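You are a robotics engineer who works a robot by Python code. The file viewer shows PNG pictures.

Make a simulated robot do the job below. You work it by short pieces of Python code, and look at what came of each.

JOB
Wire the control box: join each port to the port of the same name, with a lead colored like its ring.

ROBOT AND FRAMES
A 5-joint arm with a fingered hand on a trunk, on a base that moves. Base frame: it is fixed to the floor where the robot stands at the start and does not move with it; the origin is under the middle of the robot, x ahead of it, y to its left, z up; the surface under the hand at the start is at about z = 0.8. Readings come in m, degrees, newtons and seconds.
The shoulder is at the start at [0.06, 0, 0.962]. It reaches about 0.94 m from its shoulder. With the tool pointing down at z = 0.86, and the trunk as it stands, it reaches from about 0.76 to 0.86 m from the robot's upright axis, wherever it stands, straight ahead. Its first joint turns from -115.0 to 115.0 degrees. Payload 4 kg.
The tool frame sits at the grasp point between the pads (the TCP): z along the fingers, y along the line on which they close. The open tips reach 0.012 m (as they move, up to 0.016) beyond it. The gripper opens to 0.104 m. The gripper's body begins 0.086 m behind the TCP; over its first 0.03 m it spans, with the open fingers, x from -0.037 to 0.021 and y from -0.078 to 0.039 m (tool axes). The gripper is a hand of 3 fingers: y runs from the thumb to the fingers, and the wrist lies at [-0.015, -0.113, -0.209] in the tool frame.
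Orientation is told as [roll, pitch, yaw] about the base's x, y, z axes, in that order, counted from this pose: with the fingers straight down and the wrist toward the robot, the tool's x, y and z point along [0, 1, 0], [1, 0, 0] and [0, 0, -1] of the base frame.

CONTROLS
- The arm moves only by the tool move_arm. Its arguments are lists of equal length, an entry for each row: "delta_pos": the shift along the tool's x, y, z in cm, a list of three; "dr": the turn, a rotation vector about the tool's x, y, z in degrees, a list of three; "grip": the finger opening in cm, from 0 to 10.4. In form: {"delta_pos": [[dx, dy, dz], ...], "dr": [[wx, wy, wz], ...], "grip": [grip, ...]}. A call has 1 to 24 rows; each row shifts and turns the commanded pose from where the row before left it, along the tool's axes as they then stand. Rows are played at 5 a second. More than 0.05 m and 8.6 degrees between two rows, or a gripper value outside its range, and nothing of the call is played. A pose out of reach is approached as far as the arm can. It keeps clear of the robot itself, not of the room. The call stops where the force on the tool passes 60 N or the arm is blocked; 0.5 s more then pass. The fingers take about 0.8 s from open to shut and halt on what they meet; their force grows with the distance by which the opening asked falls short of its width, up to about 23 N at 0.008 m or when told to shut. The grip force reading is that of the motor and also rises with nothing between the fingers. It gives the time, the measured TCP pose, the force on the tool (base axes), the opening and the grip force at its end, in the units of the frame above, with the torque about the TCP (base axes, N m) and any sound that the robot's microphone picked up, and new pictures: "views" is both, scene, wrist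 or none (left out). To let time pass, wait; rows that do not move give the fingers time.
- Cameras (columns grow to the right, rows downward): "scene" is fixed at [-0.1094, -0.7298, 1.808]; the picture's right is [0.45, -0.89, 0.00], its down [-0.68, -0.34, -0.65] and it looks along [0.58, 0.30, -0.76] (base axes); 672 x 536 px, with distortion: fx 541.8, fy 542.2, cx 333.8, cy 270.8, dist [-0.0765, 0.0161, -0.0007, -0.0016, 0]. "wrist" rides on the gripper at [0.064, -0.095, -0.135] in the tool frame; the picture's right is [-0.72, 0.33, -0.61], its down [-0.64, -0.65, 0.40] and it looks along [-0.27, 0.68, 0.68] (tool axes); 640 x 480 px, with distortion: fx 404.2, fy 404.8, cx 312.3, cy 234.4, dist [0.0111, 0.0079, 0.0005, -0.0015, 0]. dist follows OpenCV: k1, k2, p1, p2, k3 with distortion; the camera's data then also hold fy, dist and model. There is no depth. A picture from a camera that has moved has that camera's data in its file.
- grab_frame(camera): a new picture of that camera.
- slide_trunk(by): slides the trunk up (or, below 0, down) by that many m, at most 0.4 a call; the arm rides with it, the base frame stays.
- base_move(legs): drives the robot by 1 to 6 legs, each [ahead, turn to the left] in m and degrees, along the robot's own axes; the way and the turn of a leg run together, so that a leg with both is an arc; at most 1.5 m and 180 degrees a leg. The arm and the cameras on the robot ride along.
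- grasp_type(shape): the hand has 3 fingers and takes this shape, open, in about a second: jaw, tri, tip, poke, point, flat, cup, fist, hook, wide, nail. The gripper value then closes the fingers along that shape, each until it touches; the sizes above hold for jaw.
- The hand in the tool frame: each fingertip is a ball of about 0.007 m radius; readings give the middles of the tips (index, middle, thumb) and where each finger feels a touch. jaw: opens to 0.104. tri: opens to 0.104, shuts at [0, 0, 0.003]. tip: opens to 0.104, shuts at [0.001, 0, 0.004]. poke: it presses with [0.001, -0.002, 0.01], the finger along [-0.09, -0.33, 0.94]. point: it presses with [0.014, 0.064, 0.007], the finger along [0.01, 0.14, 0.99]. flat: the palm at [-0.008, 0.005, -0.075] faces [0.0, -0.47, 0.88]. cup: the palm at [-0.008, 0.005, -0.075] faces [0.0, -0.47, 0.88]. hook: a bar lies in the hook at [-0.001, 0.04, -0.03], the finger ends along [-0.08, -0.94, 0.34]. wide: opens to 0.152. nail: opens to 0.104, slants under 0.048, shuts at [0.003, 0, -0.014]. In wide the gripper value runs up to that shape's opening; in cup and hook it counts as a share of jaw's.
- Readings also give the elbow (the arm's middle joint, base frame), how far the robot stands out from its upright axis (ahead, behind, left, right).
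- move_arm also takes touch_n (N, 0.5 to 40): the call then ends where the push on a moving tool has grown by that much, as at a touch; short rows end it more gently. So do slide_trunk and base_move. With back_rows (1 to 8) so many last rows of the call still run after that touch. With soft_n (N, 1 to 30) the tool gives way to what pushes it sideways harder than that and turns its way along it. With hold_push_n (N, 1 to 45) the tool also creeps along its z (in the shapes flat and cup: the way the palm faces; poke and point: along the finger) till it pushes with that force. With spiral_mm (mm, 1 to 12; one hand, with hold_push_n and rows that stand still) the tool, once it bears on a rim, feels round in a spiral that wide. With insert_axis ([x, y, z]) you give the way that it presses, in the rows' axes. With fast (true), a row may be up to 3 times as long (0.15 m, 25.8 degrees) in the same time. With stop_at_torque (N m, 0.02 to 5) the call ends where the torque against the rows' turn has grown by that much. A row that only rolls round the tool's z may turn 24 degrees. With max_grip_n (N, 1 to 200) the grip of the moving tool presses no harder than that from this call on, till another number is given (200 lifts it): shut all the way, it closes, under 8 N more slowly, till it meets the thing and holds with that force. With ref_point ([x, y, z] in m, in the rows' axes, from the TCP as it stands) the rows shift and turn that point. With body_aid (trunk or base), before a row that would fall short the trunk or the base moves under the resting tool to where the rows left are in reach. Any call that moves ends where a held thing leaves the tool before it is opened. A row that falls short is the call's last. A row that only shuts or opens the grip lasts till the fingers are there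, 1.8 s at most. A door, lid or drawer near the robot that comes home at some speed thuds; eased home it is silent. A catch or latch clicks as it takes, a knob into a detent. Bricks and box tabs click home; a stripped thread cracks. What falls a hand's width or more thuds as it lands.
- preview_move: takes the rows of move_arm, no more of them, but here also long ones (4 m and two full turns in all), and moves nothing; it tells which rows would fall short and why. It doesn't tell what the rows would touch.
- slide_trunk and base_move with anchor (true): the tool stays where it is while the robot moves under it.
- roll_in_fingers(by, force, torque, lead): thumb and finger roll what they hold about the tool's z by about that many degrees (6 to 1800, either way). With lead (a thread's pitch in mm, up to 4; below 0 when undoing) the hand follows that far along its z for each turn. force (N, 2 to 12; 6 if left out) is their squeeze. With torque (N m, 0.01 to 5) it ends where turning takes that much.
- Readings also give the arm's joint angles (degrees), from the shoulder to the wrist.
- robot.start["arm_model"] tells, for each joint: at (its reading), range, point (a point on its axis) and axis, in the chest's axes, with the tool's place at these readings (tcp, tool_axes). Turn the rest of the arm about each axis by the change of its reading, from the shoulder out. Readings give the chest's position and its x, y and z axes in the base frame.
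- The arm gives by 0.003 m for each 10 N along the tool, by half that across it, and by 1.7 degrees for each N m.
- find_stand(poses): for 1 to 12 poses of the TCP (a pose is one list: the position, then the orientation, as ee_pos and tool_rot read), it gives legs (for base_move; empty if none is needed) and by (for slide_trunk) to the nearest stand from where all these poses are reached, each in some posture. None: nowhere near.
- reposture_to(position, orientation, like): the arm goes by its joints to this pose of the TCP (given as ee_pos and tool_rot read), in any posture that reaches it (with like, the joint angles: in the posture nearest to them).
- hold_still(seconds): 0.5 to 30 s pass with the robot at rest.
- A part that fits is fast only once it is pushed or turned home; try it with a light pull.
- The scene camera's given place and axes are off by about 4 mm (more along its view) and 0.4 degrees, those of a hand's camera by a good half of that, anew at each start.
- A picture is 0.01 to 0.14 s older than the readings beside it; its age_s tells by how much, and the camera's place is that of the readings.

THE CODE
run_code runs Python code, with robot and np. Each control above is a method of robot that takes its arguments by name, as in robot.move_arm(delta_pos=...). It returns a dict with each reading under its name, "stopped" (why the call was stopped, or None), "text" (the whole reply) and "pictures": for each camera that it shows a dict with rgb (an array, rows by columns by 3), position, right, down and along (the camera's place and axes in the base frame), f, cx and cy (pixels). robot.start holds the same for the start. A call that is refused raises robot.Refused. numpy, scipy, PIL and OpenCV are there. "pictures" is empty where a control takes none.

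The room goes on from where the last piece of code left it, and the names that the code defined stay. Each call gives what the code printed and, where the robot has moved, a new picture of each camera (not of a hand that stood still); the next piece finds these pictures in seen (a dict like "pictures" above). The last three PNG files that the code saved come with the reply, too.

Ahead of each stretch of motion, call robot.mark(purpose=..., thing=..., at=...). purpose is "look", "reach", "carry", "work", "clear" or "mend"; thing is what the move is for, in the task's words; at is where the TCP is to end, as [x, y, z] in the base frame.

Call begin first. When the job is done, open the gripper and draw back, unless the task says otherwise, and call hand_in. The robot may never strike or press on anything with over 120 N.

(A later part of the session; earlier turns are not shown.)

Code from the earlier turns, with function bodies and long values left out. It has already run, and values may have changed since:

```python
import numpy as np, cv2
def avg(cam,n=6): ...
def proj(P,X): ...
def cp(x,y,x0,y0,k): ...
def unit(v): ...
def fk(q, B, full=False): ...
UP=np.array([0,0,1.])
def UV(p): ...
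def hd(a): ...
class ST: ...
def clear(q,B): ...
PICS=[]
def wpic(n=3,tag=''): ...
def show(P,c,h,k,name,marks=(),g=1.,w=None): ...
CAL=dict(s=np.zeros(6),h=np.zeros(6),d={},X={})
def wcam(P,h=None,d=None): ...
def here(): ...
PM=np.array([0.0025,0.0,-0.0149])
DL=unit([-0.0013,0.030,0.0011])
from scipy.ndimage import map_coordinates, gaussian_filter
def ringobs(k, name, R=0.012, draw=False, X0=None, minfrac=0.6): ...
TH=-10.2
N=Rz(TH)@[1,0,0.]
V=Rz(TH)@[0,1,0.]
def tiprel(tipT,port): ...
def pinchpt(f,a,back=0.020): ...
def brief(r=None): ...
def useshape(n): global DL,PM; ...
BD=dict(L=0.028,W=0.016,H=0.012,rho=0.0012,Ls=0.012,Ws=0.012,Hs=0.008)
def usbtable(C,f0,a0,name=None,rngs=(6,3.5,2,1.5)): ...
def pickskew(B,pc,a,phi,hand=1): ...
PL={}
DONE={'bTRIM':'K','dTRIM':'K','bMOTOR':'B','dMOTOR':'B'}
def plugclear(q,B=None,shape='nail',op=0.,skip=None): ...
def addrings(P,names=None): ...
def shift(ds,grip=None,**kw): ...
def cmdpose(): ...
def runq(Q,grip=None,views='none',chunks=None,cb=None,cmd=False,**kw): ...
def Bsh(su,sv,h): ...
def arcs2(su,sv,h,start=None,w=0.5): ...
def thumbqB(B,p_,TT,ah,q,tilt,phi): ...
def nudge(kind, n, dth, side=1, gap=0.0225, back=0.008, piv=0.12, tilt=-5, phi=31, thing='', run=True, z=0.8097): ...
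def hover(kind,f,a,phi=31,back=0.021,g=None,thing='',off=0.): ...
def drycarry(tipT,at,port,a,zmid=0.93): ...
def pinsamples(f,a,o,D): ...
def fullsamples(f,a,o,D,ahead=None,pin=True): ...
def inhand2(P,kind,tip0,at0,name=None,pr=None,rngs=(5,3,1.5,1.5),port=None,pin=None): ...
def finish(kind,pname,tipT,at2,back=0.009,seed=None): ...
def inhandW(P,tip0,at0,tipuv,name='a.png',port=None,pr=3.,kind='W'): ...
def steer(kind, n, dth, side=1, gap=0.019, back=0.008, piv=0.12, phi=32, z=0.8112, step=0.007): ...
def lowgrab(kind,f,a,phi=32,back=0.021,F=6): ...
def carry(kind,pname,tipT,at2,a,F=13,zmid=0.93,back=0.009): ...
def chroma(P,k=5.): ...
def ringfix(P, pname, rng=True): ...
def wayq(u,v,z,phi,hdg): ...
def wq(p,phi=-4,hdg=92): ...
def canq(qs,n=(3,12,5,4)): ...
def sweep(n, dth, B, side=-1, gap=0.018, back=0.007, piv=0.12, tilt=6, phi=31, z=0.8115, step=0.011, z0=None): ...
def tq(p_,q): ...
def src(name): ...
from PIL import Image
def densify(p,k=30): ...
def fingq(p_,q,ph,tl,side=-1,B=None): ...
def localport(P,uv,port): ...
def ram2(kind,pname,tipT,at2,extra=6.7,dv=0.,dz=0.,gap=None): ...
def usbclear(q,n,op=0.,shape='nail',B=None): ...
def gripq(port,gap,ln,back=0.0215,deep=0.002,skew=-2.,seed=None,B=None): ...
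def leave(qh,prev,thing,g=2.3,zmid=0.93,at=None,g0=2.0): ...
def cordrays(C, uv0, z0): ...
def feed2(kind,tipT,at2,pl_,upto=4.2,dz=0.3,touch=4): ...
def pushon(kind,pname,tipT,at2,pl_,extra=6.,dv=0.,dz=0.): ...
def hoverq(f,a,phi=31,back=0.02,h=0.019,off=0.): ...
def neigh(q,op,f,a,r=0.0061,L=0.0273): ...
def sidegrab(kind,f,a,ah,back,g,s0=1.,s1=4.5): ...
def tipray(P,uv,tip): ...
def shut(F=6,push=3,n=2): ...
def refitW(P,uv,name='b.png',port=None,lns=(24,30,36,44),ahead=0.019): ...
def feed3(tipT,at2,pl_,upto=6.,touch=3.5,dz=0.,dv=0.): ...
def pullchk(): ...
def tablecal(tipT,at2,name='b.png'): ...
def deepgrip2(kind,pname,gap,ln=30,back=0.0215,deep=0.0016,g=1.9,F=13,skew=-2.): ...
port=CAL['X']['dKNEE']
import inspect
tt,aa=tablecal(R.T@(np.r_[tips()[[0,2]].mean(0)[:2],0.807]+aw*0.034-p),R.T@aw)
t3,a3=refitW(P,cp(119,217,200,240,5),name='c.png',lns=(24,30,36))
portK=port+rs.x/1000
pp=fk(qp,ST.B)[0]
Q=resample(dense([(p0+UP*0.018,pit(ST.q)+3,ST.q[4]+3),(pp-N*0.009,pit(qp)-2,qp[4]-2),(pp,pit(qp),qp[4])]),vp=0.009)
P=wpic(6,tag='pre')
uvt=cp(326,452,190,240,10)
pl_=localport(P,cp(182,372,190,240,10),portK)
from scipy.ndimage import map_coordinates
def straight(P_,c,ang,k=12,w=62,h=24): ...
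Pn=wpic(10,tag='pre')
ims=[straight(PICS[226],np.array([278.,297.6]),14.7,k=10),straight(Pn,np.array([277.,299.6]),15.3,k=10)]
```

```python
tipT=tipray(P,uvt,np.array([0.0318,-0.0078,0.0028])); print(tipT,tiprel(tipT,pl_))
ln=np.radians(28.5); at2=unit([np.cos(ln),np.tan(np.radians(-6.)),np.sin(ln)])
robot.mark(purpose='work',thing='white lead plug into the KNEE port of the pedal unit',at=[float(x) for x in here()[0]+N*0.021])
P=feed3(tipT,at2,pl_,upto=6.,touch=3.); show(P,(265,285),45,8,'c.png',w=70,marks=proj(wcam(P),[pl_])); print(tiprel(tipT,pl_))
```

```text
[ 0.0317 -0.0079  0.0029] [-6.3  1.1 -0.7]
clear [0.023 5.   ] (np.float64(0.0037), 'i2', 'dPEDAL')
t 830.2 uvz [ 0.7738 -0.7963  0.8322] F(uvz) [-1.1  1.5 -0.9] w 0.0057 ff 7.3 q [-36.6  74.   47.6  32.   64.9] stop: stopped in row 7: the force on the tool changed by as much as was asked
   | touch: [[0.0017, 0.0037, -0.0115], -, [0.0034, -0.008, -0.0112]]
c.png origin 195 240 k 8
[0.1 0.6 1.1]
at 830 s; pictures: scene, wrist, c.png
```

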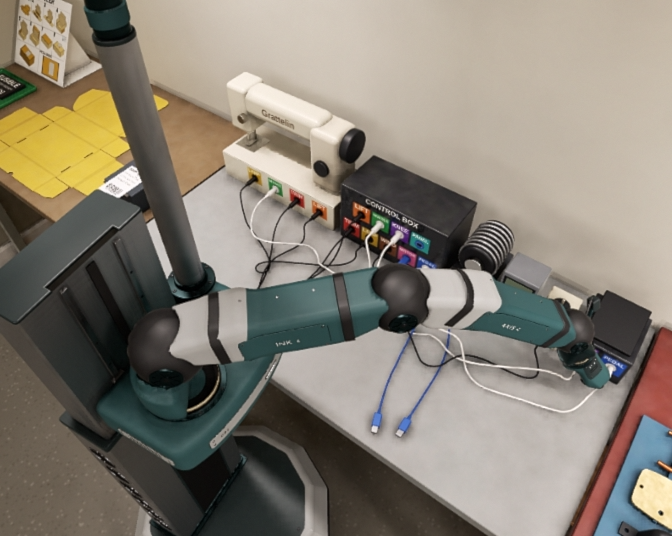

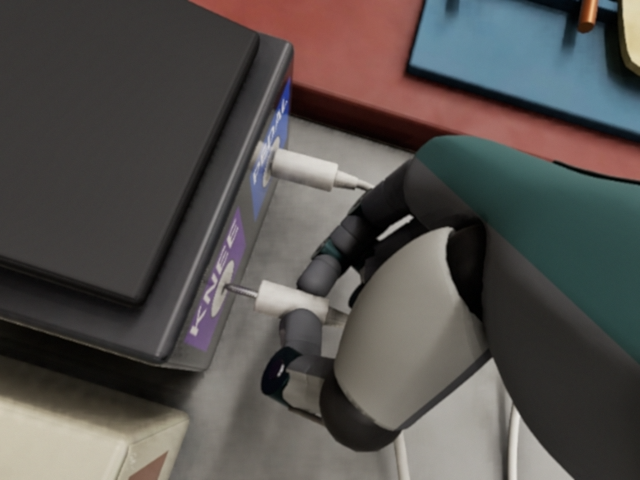

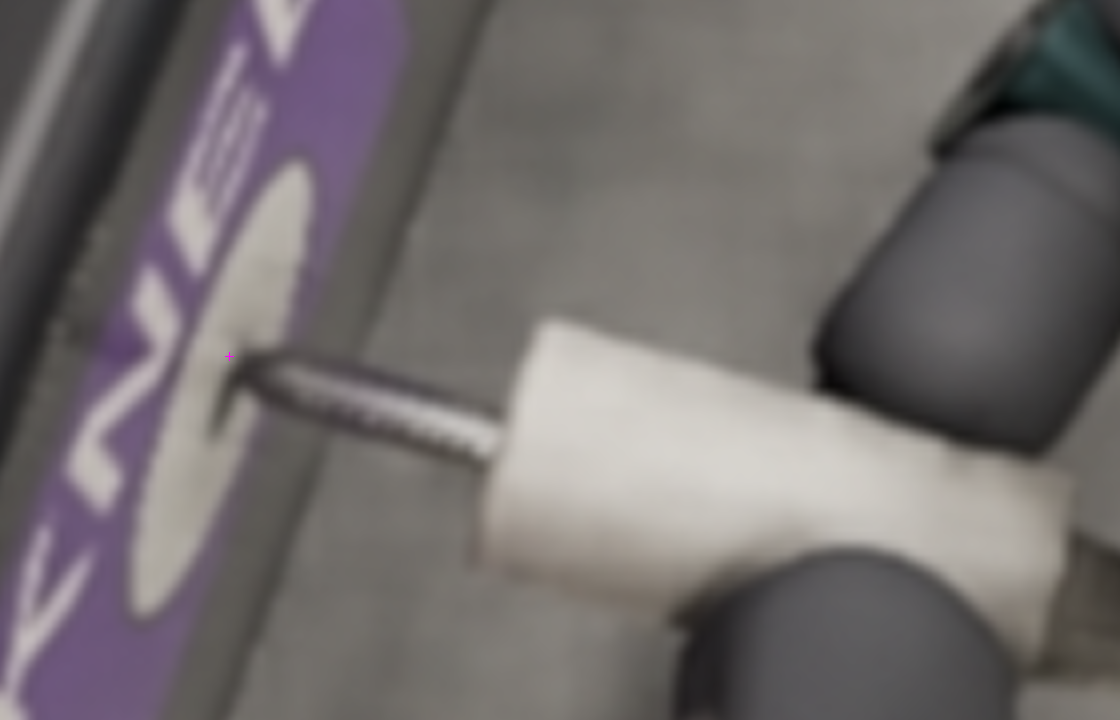

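```python
P=wpic(14,tag='touch'); im=show(P,(228,288),22,20,None,w=30); im=np.clip((im.astype(float)-40)*1.6,0,255).astype(np.uint8); Image.fromarray(im).save('c.png')
print(ringobs(P['id'],'dKNEE'),proj(wcam(P),[port,port+V*0.002,port+UP*0.004,port-N*0.001]).round(1))
print(UV(cmdpose()[0]-here()[0])*1000, ST.r['moment'])
```

```text
('dKNEE', [-0.7, 3.5], np.float64(0.82), np.float64(-0.3)) [[223.4 284. ]
 [221.6 288.7]
 [222.3 281.6]
 [225.9 284.7]]
[0. 0. 0.] [-0.03, 0.02, -0.03]
at 830 s; pictures: scene, wrist, c.png
```

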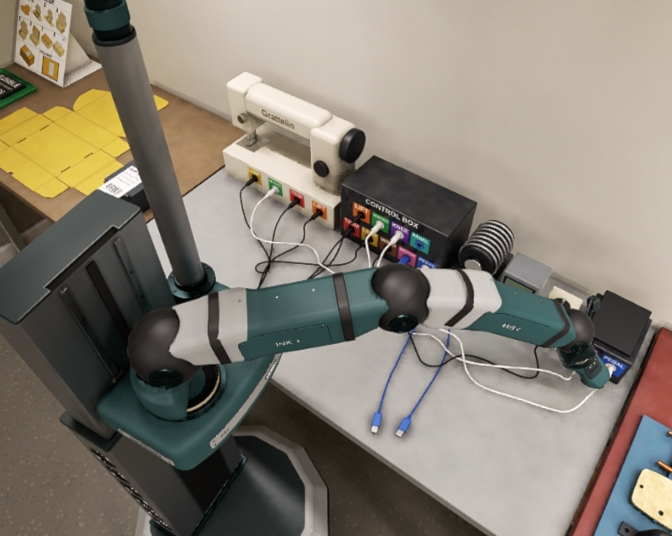

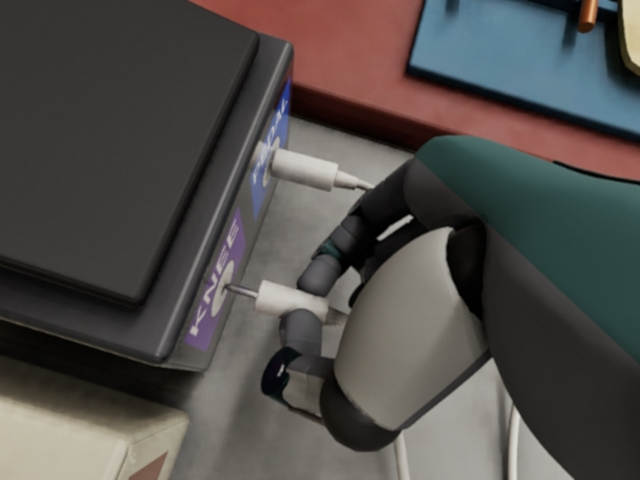

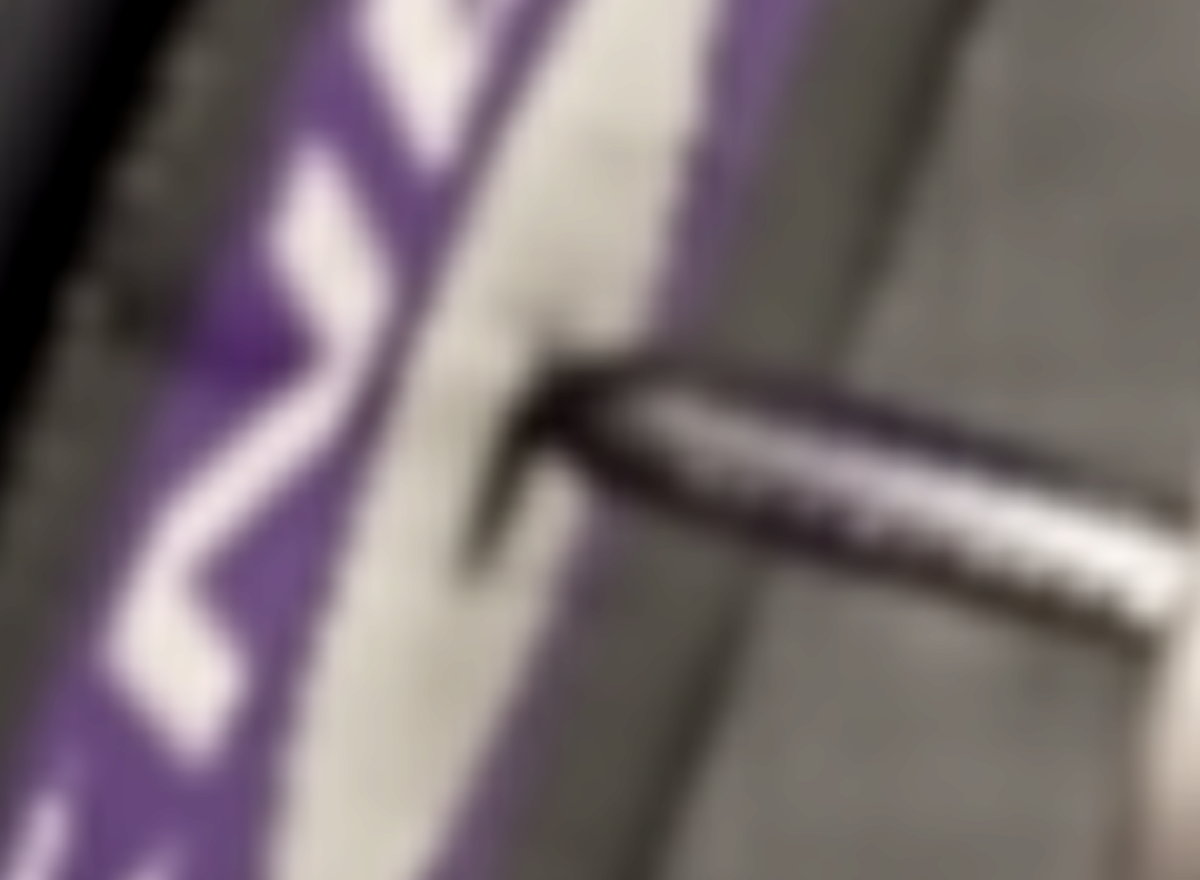

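```python
r=shift([(-0.3,1.2,-0.2),(0.3,1.8,-0.3),(1.6,1.8,-0.3),(3.2,1.8,-0.3),(4.8,1.8,-0.3),(6.4,1.8,-0.3)],touch_n=4)
P=wpic(6,tag='fed'); show(P,(265,285),45,8,'c.png',w=70,marks=proj(wcam(P),[pl_])); print(tiprel(tipT,pl_))
```

```text
t 832.1 uvz [ 0.778  -0.7959  0.833 ] F(uvz) [-1.3  0.2  0.5] w 0.0056 ff 4.8 q [-37.   74.8  45.7  33.4  65.2] stop: stopped in row 6: the force on the tool changed by as much as was asked
   | touch: [[0.0012, 0.0046, -0.0113], -, [0.004, -0.0069, -0.0095]]
c.png origin 195 240 k 8
[4.8 1.1 1.3]
at 832 s; pictures: scene, wrist, c.png
```

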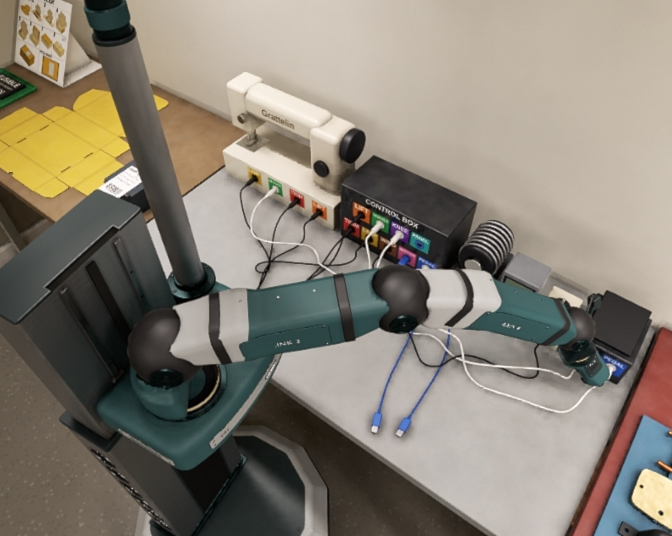

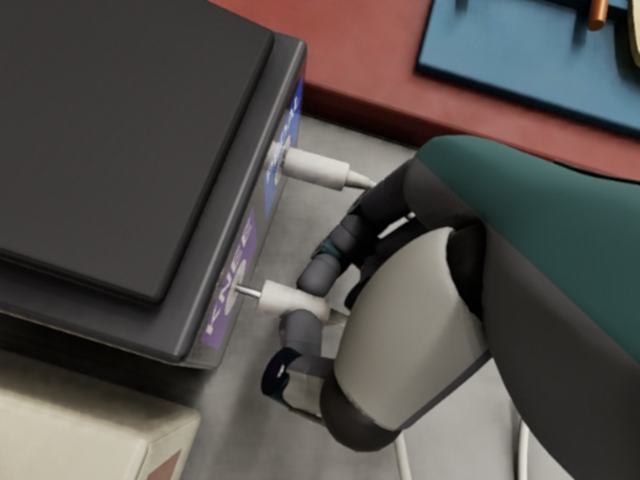

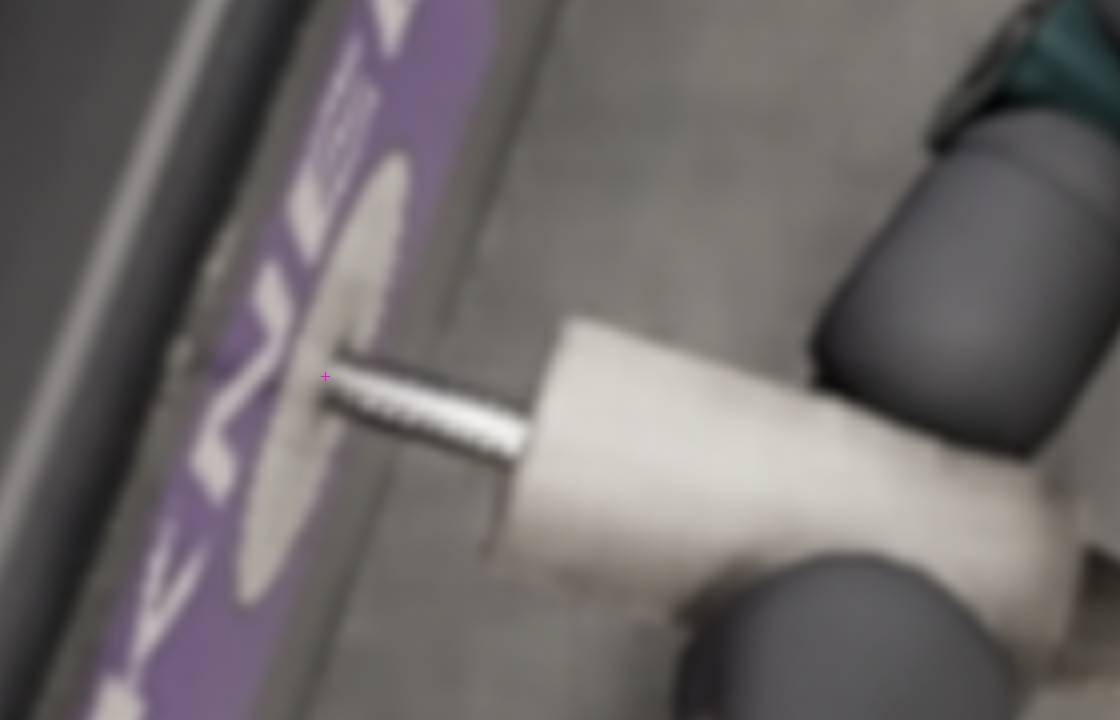

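```python
CAL['X']['dKNEE']=pl_.copy()
snap=pushon('W','dKNEE',tipT,at2,pl_,extra=3.0,dv=0.,dz=0.6); print(snap,tiprel(tipT,pl_),ST.r['fingertips'])
```

```text
t 833.9 uvz [ 0.7881 -0.7953  0.8346] F(uvz) [-11.7   2.    2.3] w 0.0058 ff 12.9 q [-37.5  76.9  41.2  36.   65.8] stop: None
   | touch: [[0.0006, 0.0043, -0.0104], -, [0.0038, -0.0082, -0.0093]]
a.png origin 200 240 k 5
False [14.2  1.7  3.3] [[0.003, 0.0093, -0.0134], [-0.0077, -0.0022, -0.0587], [0.0, -0.013, -0.0146]]
at 834 s; pictures: scene, wrist, a.png
```

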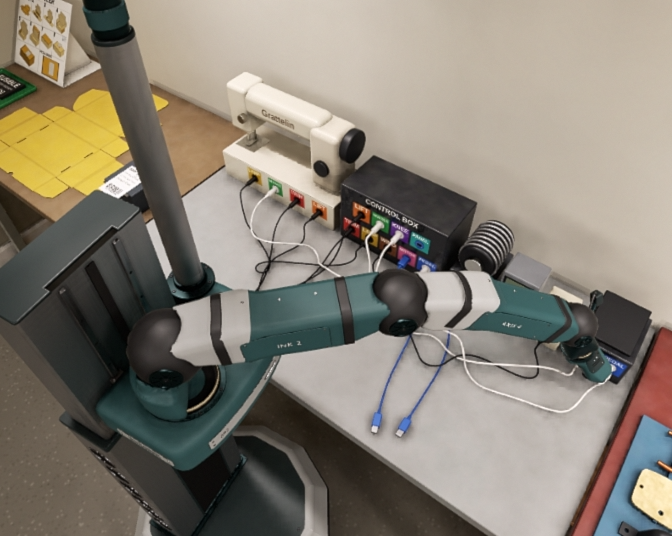

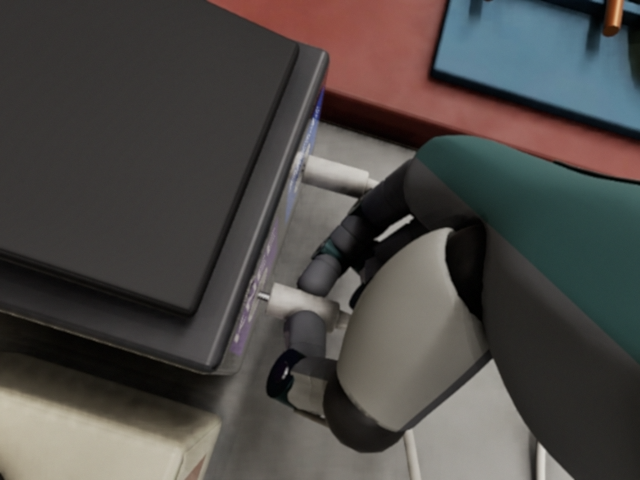

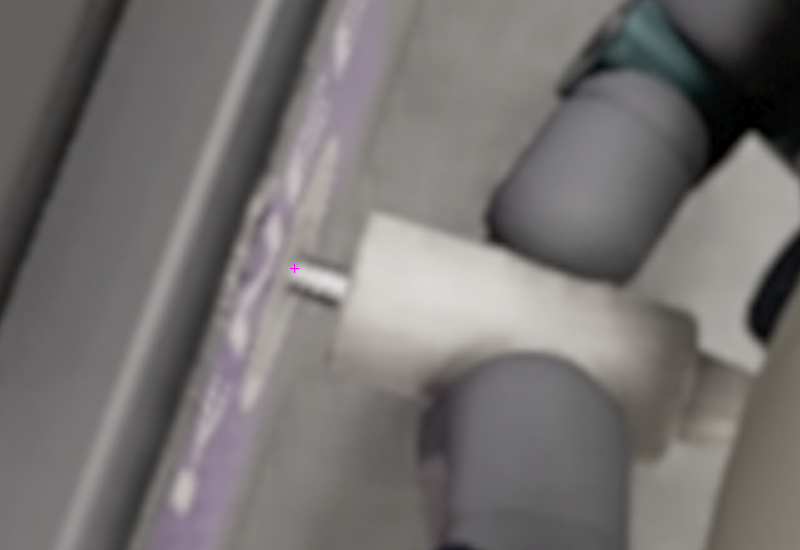

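```python
print(UV(cmdpose()[0]-here()[0])*1000, plugclear(ST.q),plugclear(ST.q,op=0.005))
pl2=localport(P,cp(292,275,200,240,5),pl_)
for ln in (29,32,35,38):
  for sk in (-2,2):
    q1,e=gripq(pl2,0.0048,ln,back=0.0215,deep=0.0016,skew=sk); print(ln,sk,q1.round(),round(e,2),np.round(clear(q1,ST.B),3),plugclear(q1),plugclear(q1,op=0.005),(UV(fk(q1,ST.B)[0]-here()[0])*1000).round(1))
```

```text
[ 2.3692 -0.5333 -1.2946] (np.float64(0.0044), 'i2', 'dPEDAL') (np.float64(0.0015), 'i1', 'dPEDAL')
local shift [-9.5  0.1 -0.9]
29 -2 [-37.  71.  55.  23.  61.] 0.0 [0.033 5.   ] (np.float64(0.009), 'i2', 'dPEDAL') (np.float64(0.0052), 'i2', 'dPEDAL') [-15.1   2.7  -5.9]
29 2 [-37.  70.  59.  16.  56.] 0.0 [0.034 6.   ] (np.float64(0.0102), 'i2', 'dPEDAL') (np.float64(0.0064), 'i2', 'dPEDAL') [-15.1   1.8  -6.1]
32 -2 [-37.  70.  60.  16.  62.] 0.0 [0.035 5.   ] (np.float64(0.0101), 'i2', 'dPEDAL') (np.float64(0.0064), 'i2', 'dPEDAL') [-14.4   2.1  -5.7]
32 2 [-37.  69.  63.   9.  57.] 0.0 [0.035 6.   ] (np.float64(0.0114), 'i2', 'dPEDAL') (np.float64(0.0077), 'i2', 'dPEDAL') [-14.4   1.2  -6. ]
35 -2 [-37.  69.  63.  10.  63.] 0.0 [0.037 5.   ] (np.float64(0.0112), 'i2', 'dPEDAL') (np.float64(0.0076), 'i2', 'dPEDAL') [-13.6   1.5  -5.6]
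35 2 [-37.  68.  67.   3.  58.] 0.0 [0.036 6.   ] (np.float64(0.0126), 'i2', 'dPEDAL') (np.float64(0.0086), 'i1', 'dPEDAL') [-13.6   0.5  -5.8]
38 -2 [-37.  68.  67.   4.  64.] 0.0 [0.038 6.   ] (np.float64(0.0123), 'i2', 'dPEDAL') (np.float64(0.0086), 'i1', 'dPEDAL') [-12.9   0.9  -5.3]
38 2 [-37.  68.  69.  -3.  59.] 0.0 [0.038 6.   ] (np.float64(0.0136), 'i1', 'dPEDAL') (np.float64(0.0093), 'i1', 'dPEDAL') [-12.9  -0.2  -5.5]
at 834 s; pictures: scene, wrist
```

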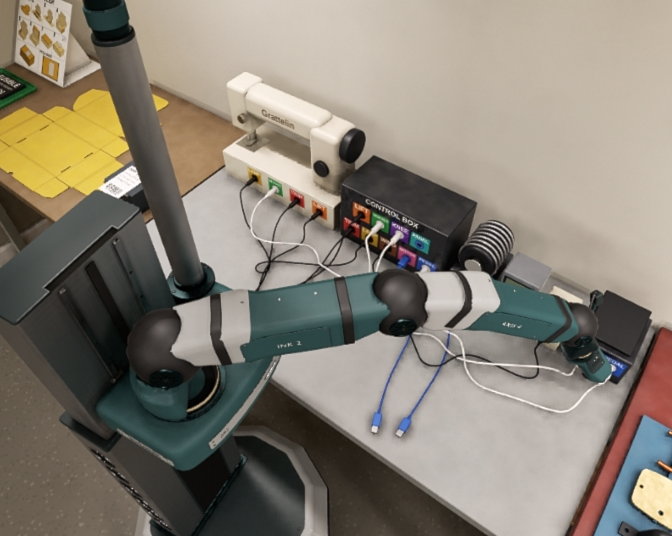

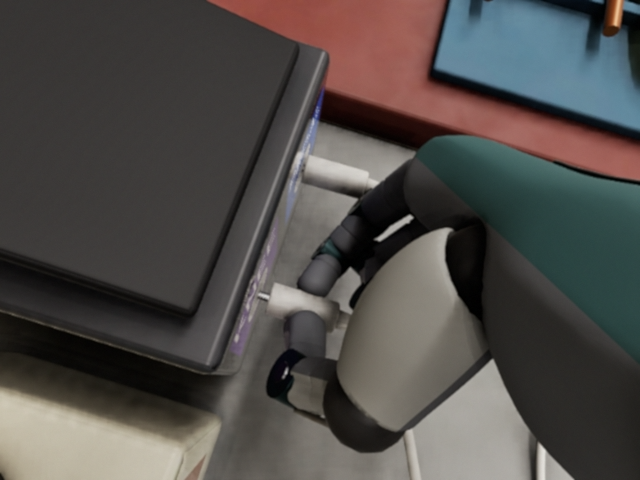

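```python
P=PICS[-1]; pl2=localport(P,cp(292,275,200,240,5),pl_)
for ln in (32,35):
  for sk in (-2,0):
    q1,e=gripq(pl2,0.0048,ln,back=0.0215,deep=0.0016,skew=sk); qe,_=gripq(pl2,-0.002,ln,back=0.0215,deep=0.0016,skew=sk); print(ln,sk,q1.round(),round(e,2),np.round(clear(q1,ST.B),3),plugclear(q1,op=0.005),plugclear(qe),(UV(fk(q1,ST.B)[0]-here()[0])*1000).round(1))
```

```text
local shift [-0.1  0.5 -0.1]
32 -2 [-37.  71.  57.  18.  63.] 0.0 [0.026 5.   ] (np.float64(0.0061), 'i2', 'dPEDAL') (np.float64(0.0071), 'i2', 'dPEDAL') [-4.9  2.7 -4.9]
32 0 [-37.  71.  59.  15.  60.] 0.0 [0.027 6.   ] (np.float64(0.0062), 'i1', 'dPEDAL') (np.float64(0.0074), 'i2', 'dPEDAL') [-4.9  2.2 -5. ]
35 -2 [-37.  70.  61.  12.  64.] 0.0 [0.027 5.   ] (np.float64(0.0069), 'i2', 'dPEDAL') (np.float64(0.0082), 'i2', 'dPEDAL') [-4.2  2.1 -4.7]
35 0 [-37.  70.  62.   8.  61.] 0.0 [0.028 6.   ] (np.float64(0.0069), 'i1', 'dPEDAL') (np.float64(0.0086), 'i2', 'dPEDAL') [-4.2  1.6 -4.9]
at 834 s; pictures: none, as the robot has not moved
```

```python
CAL['X']['dKNEE']=pl_+V*0.0003
tipT,at2=deepgrip2('W','dKNEE',0.0048,ln=33,g=1.8); print(ST.r['fingertips'])
```

```text
regrip shift [-4.6  2.2 -4.8] turn [  0.1  -6.2  16.7 -19.8  -2.7] (np.float64(0.0062), 'i2', 'dPEDAL')
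t 837.3 uvz [ 0.7836 -0.7949  0.8303] F(uvz) [-2.  -0.3  1.4] w 0.0185 ff 0.1 q [-37.3  70.8  57.4  16.9  63.2] stop: None
   | touch: [-, [-0.0111, 0.0012, -0.0236], -]
err [-0.5 -2.2  0.1]
t 838.6 uvz [ 0.784  -0.7943  0.8298] F(uvz) [-2.1 -1.6  1.2] w 0.0074 ff 13.0 q [-37.4  70.9  57.4  16.9  63.2] stop: None
   | meanF(uvz) [-1.2 -1.4  1.1]
   | touch: [[0.0051, 0.0058, -0.0147], -, [0.003, -0.0085, -0.0156]]
b.png origin 200 240 k 5
[[0.0054, 0.0089, -0.0143], [-0.0093, -0.003, -0.0517], [0.0025, -0.0131, -0.0161]]
at 839 s; pictures: scene, wrist, b.png
```

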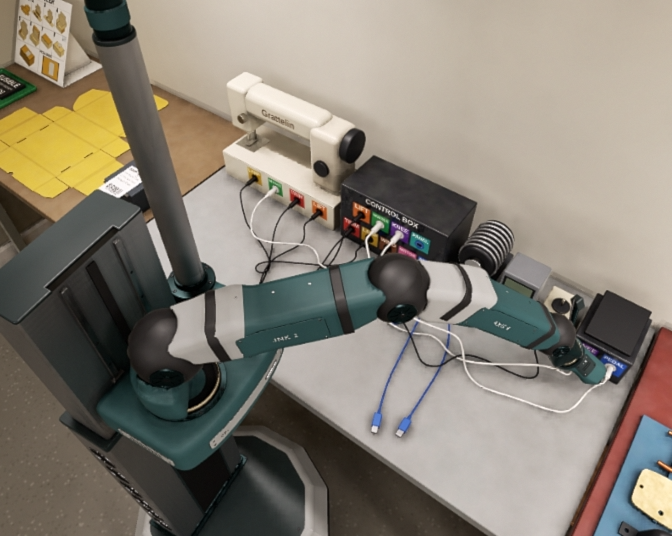

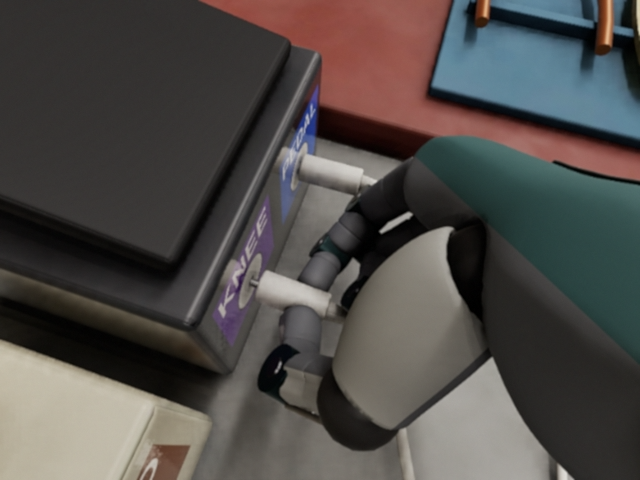

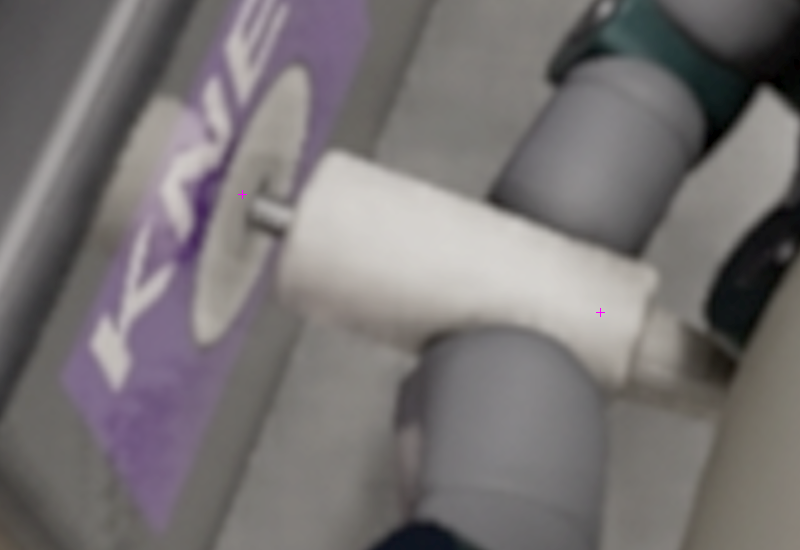

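```python
snap=ram2('W','dKNEE',tipT,at2,dv=-0.8,gap=4.5,extra=7.6); print(snap,DONE)
```

```text
t 840.3 uvz [ 0.7919 -0.7939  0.8312] F(uvz) [-13.2  -1.3  -0.3] w 0.0075 ff 12.9 q [-37.8  72.2  54.4  18.6  63.7] stop: None
   | touch: [[0.0045, 0.006, -0.0128], -, [0.0024, -0.0073, -0.0151]]
   | heard: snap
t 841.5 uvz [ 0.7887 -0.7948  0.8312] F(uvz) [3.3 0.3 0. ] w 0.0064 ff 12.6 q [-37.5  71.4  56.   17.6  63.3] stop: None
   | meanF(uvz) [ 2.3 -0.5  0.2]
   | touch: [[0.0045, 0.005, -0.0133], -, [0.003, -0.0073, -0.0146]]
a.png origin 200 240 k 5
True {'bTRIM': 'K', 'dTRIM': 'K', 'bMOTOR': 'B', 'dMOTOR': 'B', 'dLAMP': 'K', 'bLAMP': 'K', 'dLIFT': 'K', 'dPEDAL': 'W', 'bPEDAL': 'W', 'dWIND': 'K', 'bWIND': 'K', 'bLIFT': 'K', 'dNEEDLE': 'W', 'bNEEDLE': 'W', 'bKNEE': 'W', 'dKNEE': 'W'}
at 841 s; pictures: scene, wrist, a.png
```

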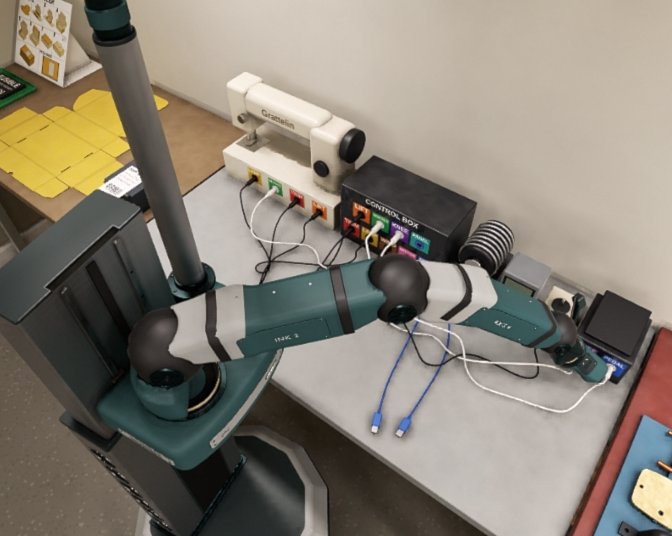

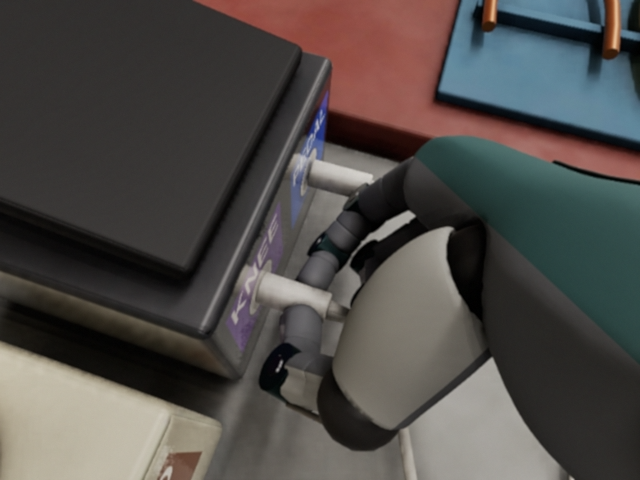

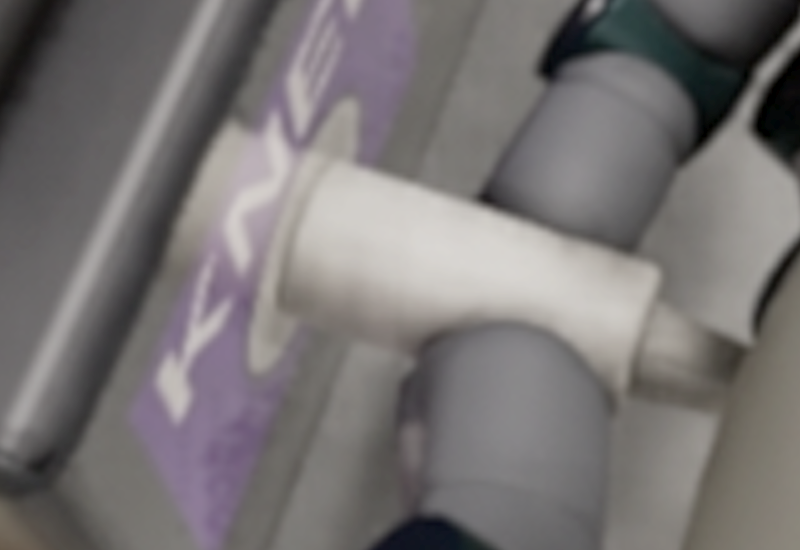

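```python
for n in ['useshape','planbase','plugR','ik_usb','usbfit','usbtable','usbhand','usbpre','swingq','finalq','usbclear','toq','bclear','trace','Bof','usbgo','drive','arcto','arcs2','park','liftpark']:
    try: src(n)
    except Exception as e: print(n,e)
print(BD,PL['B2a'],PL['B2b'])
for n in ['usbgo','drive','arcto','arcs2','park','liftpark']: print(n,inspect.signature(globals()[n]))
C=avg('scene',10); show(C,(440,375),75,6,'a.png',w=105)
```

```text
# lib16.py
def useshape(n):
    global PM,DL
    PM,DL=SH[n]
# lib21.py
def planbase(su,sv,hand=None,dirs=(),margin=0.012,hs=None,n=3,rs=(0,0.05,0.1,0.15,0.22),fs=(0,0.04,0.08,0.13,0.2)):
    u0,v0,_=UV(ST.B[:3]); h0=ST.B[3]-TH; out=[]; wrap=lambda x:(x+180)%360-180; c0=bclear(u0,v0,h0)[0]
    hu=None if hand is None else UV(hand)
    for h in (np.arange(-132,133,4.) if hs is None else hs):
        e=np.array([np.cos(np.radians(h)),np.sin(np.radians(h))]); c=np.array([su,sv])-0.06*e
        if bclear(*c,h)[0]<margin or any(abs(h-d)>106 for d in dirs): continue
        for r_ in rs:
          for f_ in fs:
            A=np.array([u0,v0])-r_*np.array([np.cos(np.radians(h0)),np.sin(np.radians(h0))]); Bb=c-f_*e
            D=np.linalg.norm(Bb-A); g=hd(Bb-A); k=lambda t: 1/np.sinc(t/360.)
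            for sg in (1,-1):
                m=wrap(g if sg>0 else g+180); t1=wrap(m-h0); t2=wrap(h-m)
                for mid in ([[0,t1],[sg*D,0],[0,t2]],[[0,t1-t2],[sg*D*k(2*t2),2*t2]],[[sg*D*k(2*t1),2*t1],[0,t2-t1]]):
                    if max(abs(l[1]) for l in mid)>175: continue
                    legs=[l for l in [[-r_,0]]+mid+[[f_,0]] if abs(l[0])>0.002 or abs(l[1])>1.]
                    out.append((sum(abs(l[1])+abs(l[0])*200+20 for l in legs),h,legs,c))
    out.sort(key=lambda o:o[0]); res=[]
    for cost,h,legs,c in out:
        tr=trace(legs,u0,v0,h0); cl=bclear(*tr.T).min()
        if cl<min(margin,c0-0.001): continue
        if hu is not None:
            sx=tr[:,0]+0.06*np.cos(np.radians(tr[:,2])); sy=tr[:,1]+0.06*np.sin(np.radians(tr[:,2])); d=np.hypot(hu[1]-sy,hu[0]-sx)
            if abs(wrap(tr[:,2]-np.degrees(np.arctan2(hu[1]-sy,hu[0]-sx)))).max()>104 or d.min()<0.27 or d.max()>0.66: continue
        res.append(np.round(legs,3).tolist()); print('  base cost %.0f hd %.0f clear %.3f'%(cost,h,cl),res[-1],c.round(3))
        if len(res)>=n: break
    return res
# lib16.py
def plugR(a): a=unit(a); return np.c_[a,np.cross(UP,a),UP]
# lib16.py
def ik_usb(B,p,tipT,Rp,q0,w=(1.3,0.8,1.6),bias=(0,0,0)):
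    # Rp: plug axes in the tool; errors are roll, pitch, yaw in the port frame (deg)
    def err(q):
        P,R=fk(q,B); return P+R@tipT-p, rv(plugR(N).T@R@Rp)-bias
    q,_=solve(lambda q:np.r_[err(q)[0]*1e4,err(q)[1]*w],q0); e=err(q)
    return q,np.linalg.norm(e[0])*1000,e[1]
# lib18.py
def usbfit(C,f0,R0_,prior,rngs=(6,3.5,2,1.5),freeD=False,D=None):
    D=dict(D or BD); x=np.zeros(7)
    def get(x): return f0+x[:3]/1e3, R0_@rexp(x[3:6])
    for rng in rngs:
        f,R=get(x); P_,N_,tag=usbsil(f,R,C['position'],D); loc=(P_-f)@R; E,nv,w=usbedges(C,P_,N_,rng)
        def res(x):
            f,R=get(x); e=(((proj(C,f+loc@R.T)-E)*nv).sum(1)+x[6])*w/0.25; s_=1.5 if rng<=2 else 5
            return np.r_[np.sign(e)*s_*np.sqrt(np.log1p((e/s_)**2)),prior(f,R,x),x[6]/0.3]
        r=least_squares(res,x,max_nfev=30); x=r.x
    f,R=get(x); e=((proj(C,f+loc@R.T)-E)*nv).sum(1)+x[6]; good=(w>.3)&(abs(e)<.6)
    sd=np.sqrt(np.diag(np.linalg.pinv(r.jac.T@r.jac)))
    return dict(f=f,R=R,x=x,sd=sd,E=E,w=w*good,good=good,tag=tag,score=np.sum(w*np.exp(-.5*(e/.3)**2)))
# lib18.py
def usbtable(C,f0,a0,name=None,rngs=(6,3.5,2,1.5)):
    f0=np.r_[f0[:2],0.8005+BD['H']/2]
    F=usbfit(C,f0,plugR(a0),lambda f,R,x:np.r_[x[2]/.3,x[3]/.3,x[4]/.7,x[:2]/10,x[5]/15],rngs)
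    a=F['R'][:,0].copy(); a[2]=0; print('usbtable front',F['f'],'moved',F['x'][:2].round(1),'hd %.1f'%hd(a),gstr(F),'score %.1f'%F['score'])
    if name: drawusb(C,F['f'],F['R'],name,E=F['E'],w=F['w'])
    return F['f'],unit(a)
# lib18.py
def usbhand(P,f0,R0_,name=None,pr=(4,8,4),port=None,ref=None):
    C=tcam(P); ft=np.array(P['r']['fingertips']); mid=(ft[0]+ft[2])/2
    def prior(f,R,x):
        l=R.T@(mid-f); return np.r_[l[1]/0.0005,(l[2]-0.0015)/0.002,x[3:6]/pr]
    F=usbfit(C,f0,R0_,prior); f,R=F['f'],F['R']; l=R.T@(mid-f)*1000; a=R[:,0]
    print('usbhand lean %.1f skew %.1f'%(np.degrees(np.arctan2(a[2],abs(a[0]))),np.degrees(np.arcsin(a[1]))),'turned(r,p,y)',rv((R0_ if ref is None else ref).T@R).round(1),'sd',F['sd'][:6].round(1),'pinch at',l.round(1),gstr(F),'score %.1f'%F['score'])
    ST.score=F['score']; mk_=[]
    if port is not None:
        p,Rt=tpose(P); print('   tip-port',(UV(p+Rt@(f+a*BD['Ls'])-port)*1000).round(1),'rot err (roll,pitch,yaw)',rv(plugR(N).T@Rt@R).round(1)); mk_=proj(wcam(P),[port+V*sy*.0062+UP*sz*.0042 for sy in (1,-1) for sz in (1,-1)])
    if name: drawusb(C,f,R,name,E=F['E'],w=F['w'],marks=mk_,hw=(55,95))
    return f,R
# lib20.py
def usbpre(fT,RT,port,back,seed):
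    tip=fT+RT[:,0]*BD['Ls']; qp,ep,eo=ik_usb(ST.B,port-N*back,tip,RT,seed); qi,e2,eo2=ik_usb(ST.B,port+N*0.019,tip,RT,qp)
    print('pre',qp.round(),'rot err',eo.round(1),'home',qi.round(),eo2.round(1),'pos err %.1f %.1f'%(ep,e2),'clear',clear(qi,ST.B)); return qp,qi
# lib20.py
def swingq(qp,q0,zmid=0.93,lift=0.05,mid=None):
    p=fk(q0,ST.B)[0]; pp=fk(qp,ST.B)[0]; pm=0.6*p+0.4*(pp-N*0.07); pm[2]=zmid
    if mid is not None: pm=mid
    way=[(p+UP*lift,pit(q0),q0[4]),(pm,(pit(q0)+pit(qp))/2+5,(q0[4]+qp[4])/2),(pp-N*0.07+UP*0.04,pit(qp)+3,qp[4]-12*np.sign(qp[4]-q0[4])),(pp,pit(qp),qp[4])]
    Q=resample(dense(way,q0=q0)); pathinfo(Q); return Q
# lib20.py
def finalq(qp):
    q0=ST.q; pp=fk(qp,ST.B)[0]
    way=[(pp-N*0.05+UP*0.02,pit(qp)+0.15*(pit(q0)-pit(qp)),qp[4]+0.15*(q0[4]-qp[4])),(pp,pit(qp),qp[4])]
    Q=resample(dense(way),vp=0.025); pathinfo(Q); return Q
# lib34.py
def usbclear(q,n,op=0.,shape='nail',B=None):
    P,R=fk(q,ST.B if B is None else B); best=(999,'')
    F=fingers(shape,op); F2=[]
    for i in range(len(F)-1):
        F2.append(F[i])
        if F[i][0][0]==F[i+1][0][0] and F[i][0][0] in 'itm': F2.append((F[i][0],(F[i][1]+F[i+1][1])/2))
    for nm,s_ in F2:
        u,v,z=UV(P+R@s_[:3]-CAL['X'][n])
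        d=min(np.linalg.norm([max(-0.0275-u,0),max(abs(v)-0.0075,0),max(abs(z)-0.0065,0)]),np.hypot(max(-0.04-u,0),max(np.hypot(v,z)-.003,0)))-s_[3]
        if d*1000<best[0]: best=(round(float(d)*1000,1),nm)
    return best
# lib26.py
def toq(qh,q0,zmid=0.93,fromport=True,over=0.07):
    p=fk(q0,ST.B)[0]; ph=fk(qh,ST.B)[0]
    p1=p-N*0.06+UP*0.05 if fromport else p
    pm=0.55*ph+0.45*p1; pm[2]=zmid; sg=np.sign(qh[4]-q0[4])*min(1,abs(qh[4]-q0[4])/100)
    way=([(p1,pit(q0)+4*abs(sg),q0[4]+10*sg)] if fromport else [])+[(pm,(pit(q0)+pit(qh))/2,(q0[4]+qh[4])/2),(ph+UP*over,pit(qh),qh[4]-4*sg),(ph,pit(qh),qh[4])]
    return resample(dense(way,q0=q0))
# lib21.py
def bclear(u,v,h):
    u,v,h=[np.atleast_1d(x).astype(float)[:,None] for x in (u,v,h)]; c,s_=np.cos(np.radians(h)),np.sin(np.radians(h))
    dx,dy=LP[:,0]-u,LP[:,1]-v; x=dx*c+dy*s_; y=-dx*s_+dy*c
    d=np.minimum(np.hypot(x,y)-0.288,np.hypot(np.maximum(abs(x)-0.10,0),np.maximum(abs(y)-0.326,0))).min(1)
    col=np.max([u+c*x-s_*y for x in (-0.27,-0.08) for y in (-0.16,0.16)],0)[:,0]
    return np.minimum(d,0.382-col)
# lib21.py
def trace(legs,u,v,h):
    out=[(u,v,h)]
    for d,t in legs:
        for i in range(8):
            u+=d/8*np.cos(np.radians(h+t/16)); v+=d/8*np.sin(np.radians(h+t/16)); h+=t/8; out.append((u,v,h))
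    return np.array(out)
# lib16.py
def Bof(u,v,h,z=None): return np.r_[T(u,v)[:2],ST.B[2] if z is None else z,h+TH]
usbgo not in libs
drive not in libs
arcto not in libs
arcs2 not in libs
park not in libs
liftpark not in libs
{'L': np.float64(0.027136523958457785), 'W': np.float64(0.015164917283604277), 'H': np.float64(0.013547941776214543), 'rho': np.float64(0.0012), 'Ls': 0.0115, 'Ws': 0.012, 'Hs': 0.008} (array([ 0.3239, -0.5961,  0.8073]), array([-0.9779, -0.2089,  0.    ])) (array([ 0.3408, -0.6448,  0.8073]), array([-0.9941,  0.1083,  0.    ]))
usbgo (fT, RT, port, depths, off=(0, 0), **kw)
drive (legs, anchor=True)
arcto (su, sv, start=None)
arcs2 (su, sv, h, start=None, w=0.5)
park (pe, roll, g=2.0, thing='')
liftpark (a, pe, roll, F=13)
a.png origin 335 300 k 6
at 841 s; pictures: a.png
```

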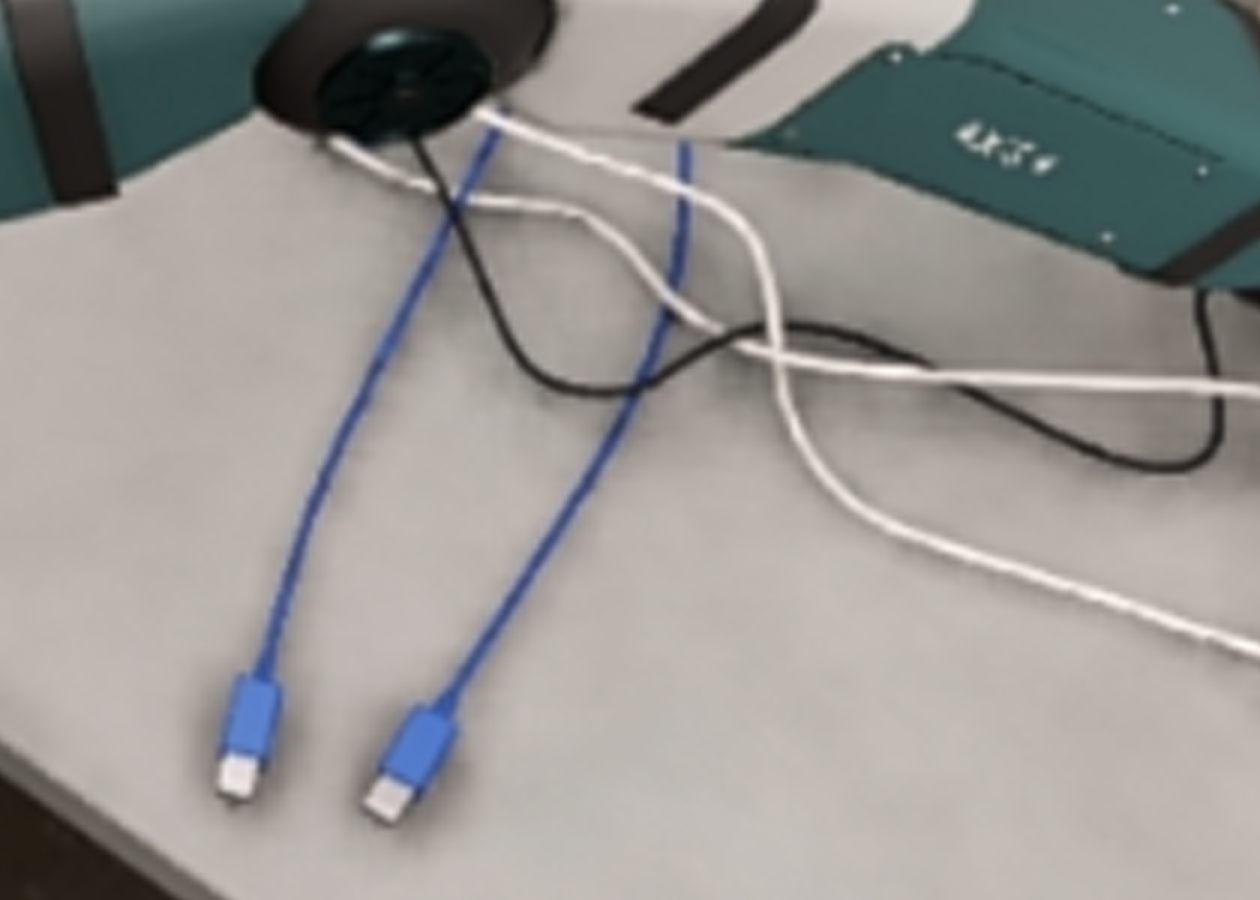

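```python
for n in ('B2a','B2b'):
    f,a=PL[n]; f1,a1=usbtable(wcam(PICS[220]),f,a,name='a.png' if n=='B2b' else None); print(n,UV(f1),hd(a1)-TH)
    PL[n]=(f1,a1)
useshape('tip'); print(PM,DL)
for n in ('B2a','B2b'):
    f,a=PL[n]
    for phi in (42,45,48):
        q_,e,sk=pickskew(ST.B,pinchpt(f,a,0.018),a,phi); print(n,phi,q_.round(),round(e,2),round(sk,1),np.round(clear(q_,ST.B),3))
useshape('nail')
for v_ in globals().copy():
    if v_ in ('fT','RT'): print(v_,globals()[v_])
for n in ('dPANEL','bPANEL','dMOTOR','bMOTOR','dWIND','bKNEE','bPEDAL','bWIND'): print(n,UV(CAL['X'][n]))
print([(P_['id'],P_['tag'],P_['r']['shape'],P_['r']['time']) for P_ in PICS if P_['r'].get('shape')=='tip'])
```

```text
usbtable front [ 0.3226 -0.596   0.8073] moved [-1.3  0.1] hd -168.9 ['36/36', '8/17', '12/17'] score 47.5
B2a [ 0.423  -0.5295  0.8073] -158.72464617564106
usbtable front [ 0.3369 -0.6451  0.8073] moved [-3.9 -0.3] hd 173.8 ['36/36', '17/17', '11/17'] score 55.3
a.png origin [256  74] k 6
B2b [ 0.4458 -0.5753  0.8073] 184.01812866174873
[ 0.0004 -0.0008  0.0033] [0.0133 0.9996 0.0267]
B2a 42 [ -43.   64.   89.   81. -124.] 0.0 -9.5 [0.025 6.   ]
B2a 45 [ -43.   66.   86.   84. -121.] 0.0 -11.1 [0.023 6.   ]
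B2a 48 [ -43.   68.   84.   86. -119.] 0.0 -12.5 [0.021 6.   ]
B2b 42 [ -39.   70.   74.   90. -124.] 0.0 4.0 [0.025 6.   ]
B2b 45 [ -39.   72.   71.   93. -121.] 0.0 2.4 [0.023 6.   ]
B2b 48 [ -39.   74.   68.   96. -119.] 0.0 1.0 [0.021 6.   ]
fT [0.0125 0.0004 0.0186]
RT [[ 0.691   0.0666  0.7198]
 [ 0.0683 -0.9973  0.0268]
 [ 0.7196  0.0307 -0.6937]]
dPANEL [ 0.8039 -0.622   0.8456]
bPANEL [ 0.8033 -0.3827  0.9104]
dMOTOR [ 0.8037 -0.5173  0.8456]
bMOTOR [ 0.8032 -0.3559  0.8455]
dWIND [ 0.8039 -0.7118  0.8458]
bKNEE [ 0.8031 -0.328   0.9102]
bPEDAL [ 0.8033 -0.4098  0.8455]
bWIND [ 0.8031 -0.302   0.8454]
[(0, 'after base', 'tip', 5.7), (1, 'reach1', 'tip', 8.2), (2, 'reach1', 'tip', 11.1), (4, 'touch1', 'tip', 15.0), (5, 'grip1', 'tip', 16.5), (6, 'lift1', 'tip', 18.3), (30, 'pregraspB', 'tip', 119.8), (31, 'touchB', 'tip', 122.5), (32, 'gripB', 'tip', 123.4), (33, 'liftB', 'tip', 125.1), (34, 'carryB', 'tip', 130.2), (35, 'preB', 'tip', 132.4), (36, 'nearB', 'tip', 133.3), (37, 'fedB', 'tip', 135.3), (38, 'homeB', 'tip', 137.3), (39, 'pullB', 'tip', 139.1), (40, 'park', 'tip', 143.4), (41, 'parkB2', 'tip', 148.7), (42, 'pregraspB2', 'tip', 152.3), (43, 'gripB2', 'tip', 156.5), (44, 'liftB2', 'tip', 158.1), (45, 'carryB2', 'tip', 162.8), (46, 'preB2', 'tip', 164.9), (47, 'nearB2', 'tip', 165.8), (48, 'fedB2', 'tip', 167.8), (49, 'homeB2', 'tip', 169.8), (50, 'pullB2', 'tip', 170.9), (51, 'park', 'tip', 175.9), (52, 'parkK1', 'tip', 215.5), (114, 'cord', 'tip', 435.9), (115, 'cordgrip', 'tip', 440.1)]
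at 841 s; pictures: a.png
```

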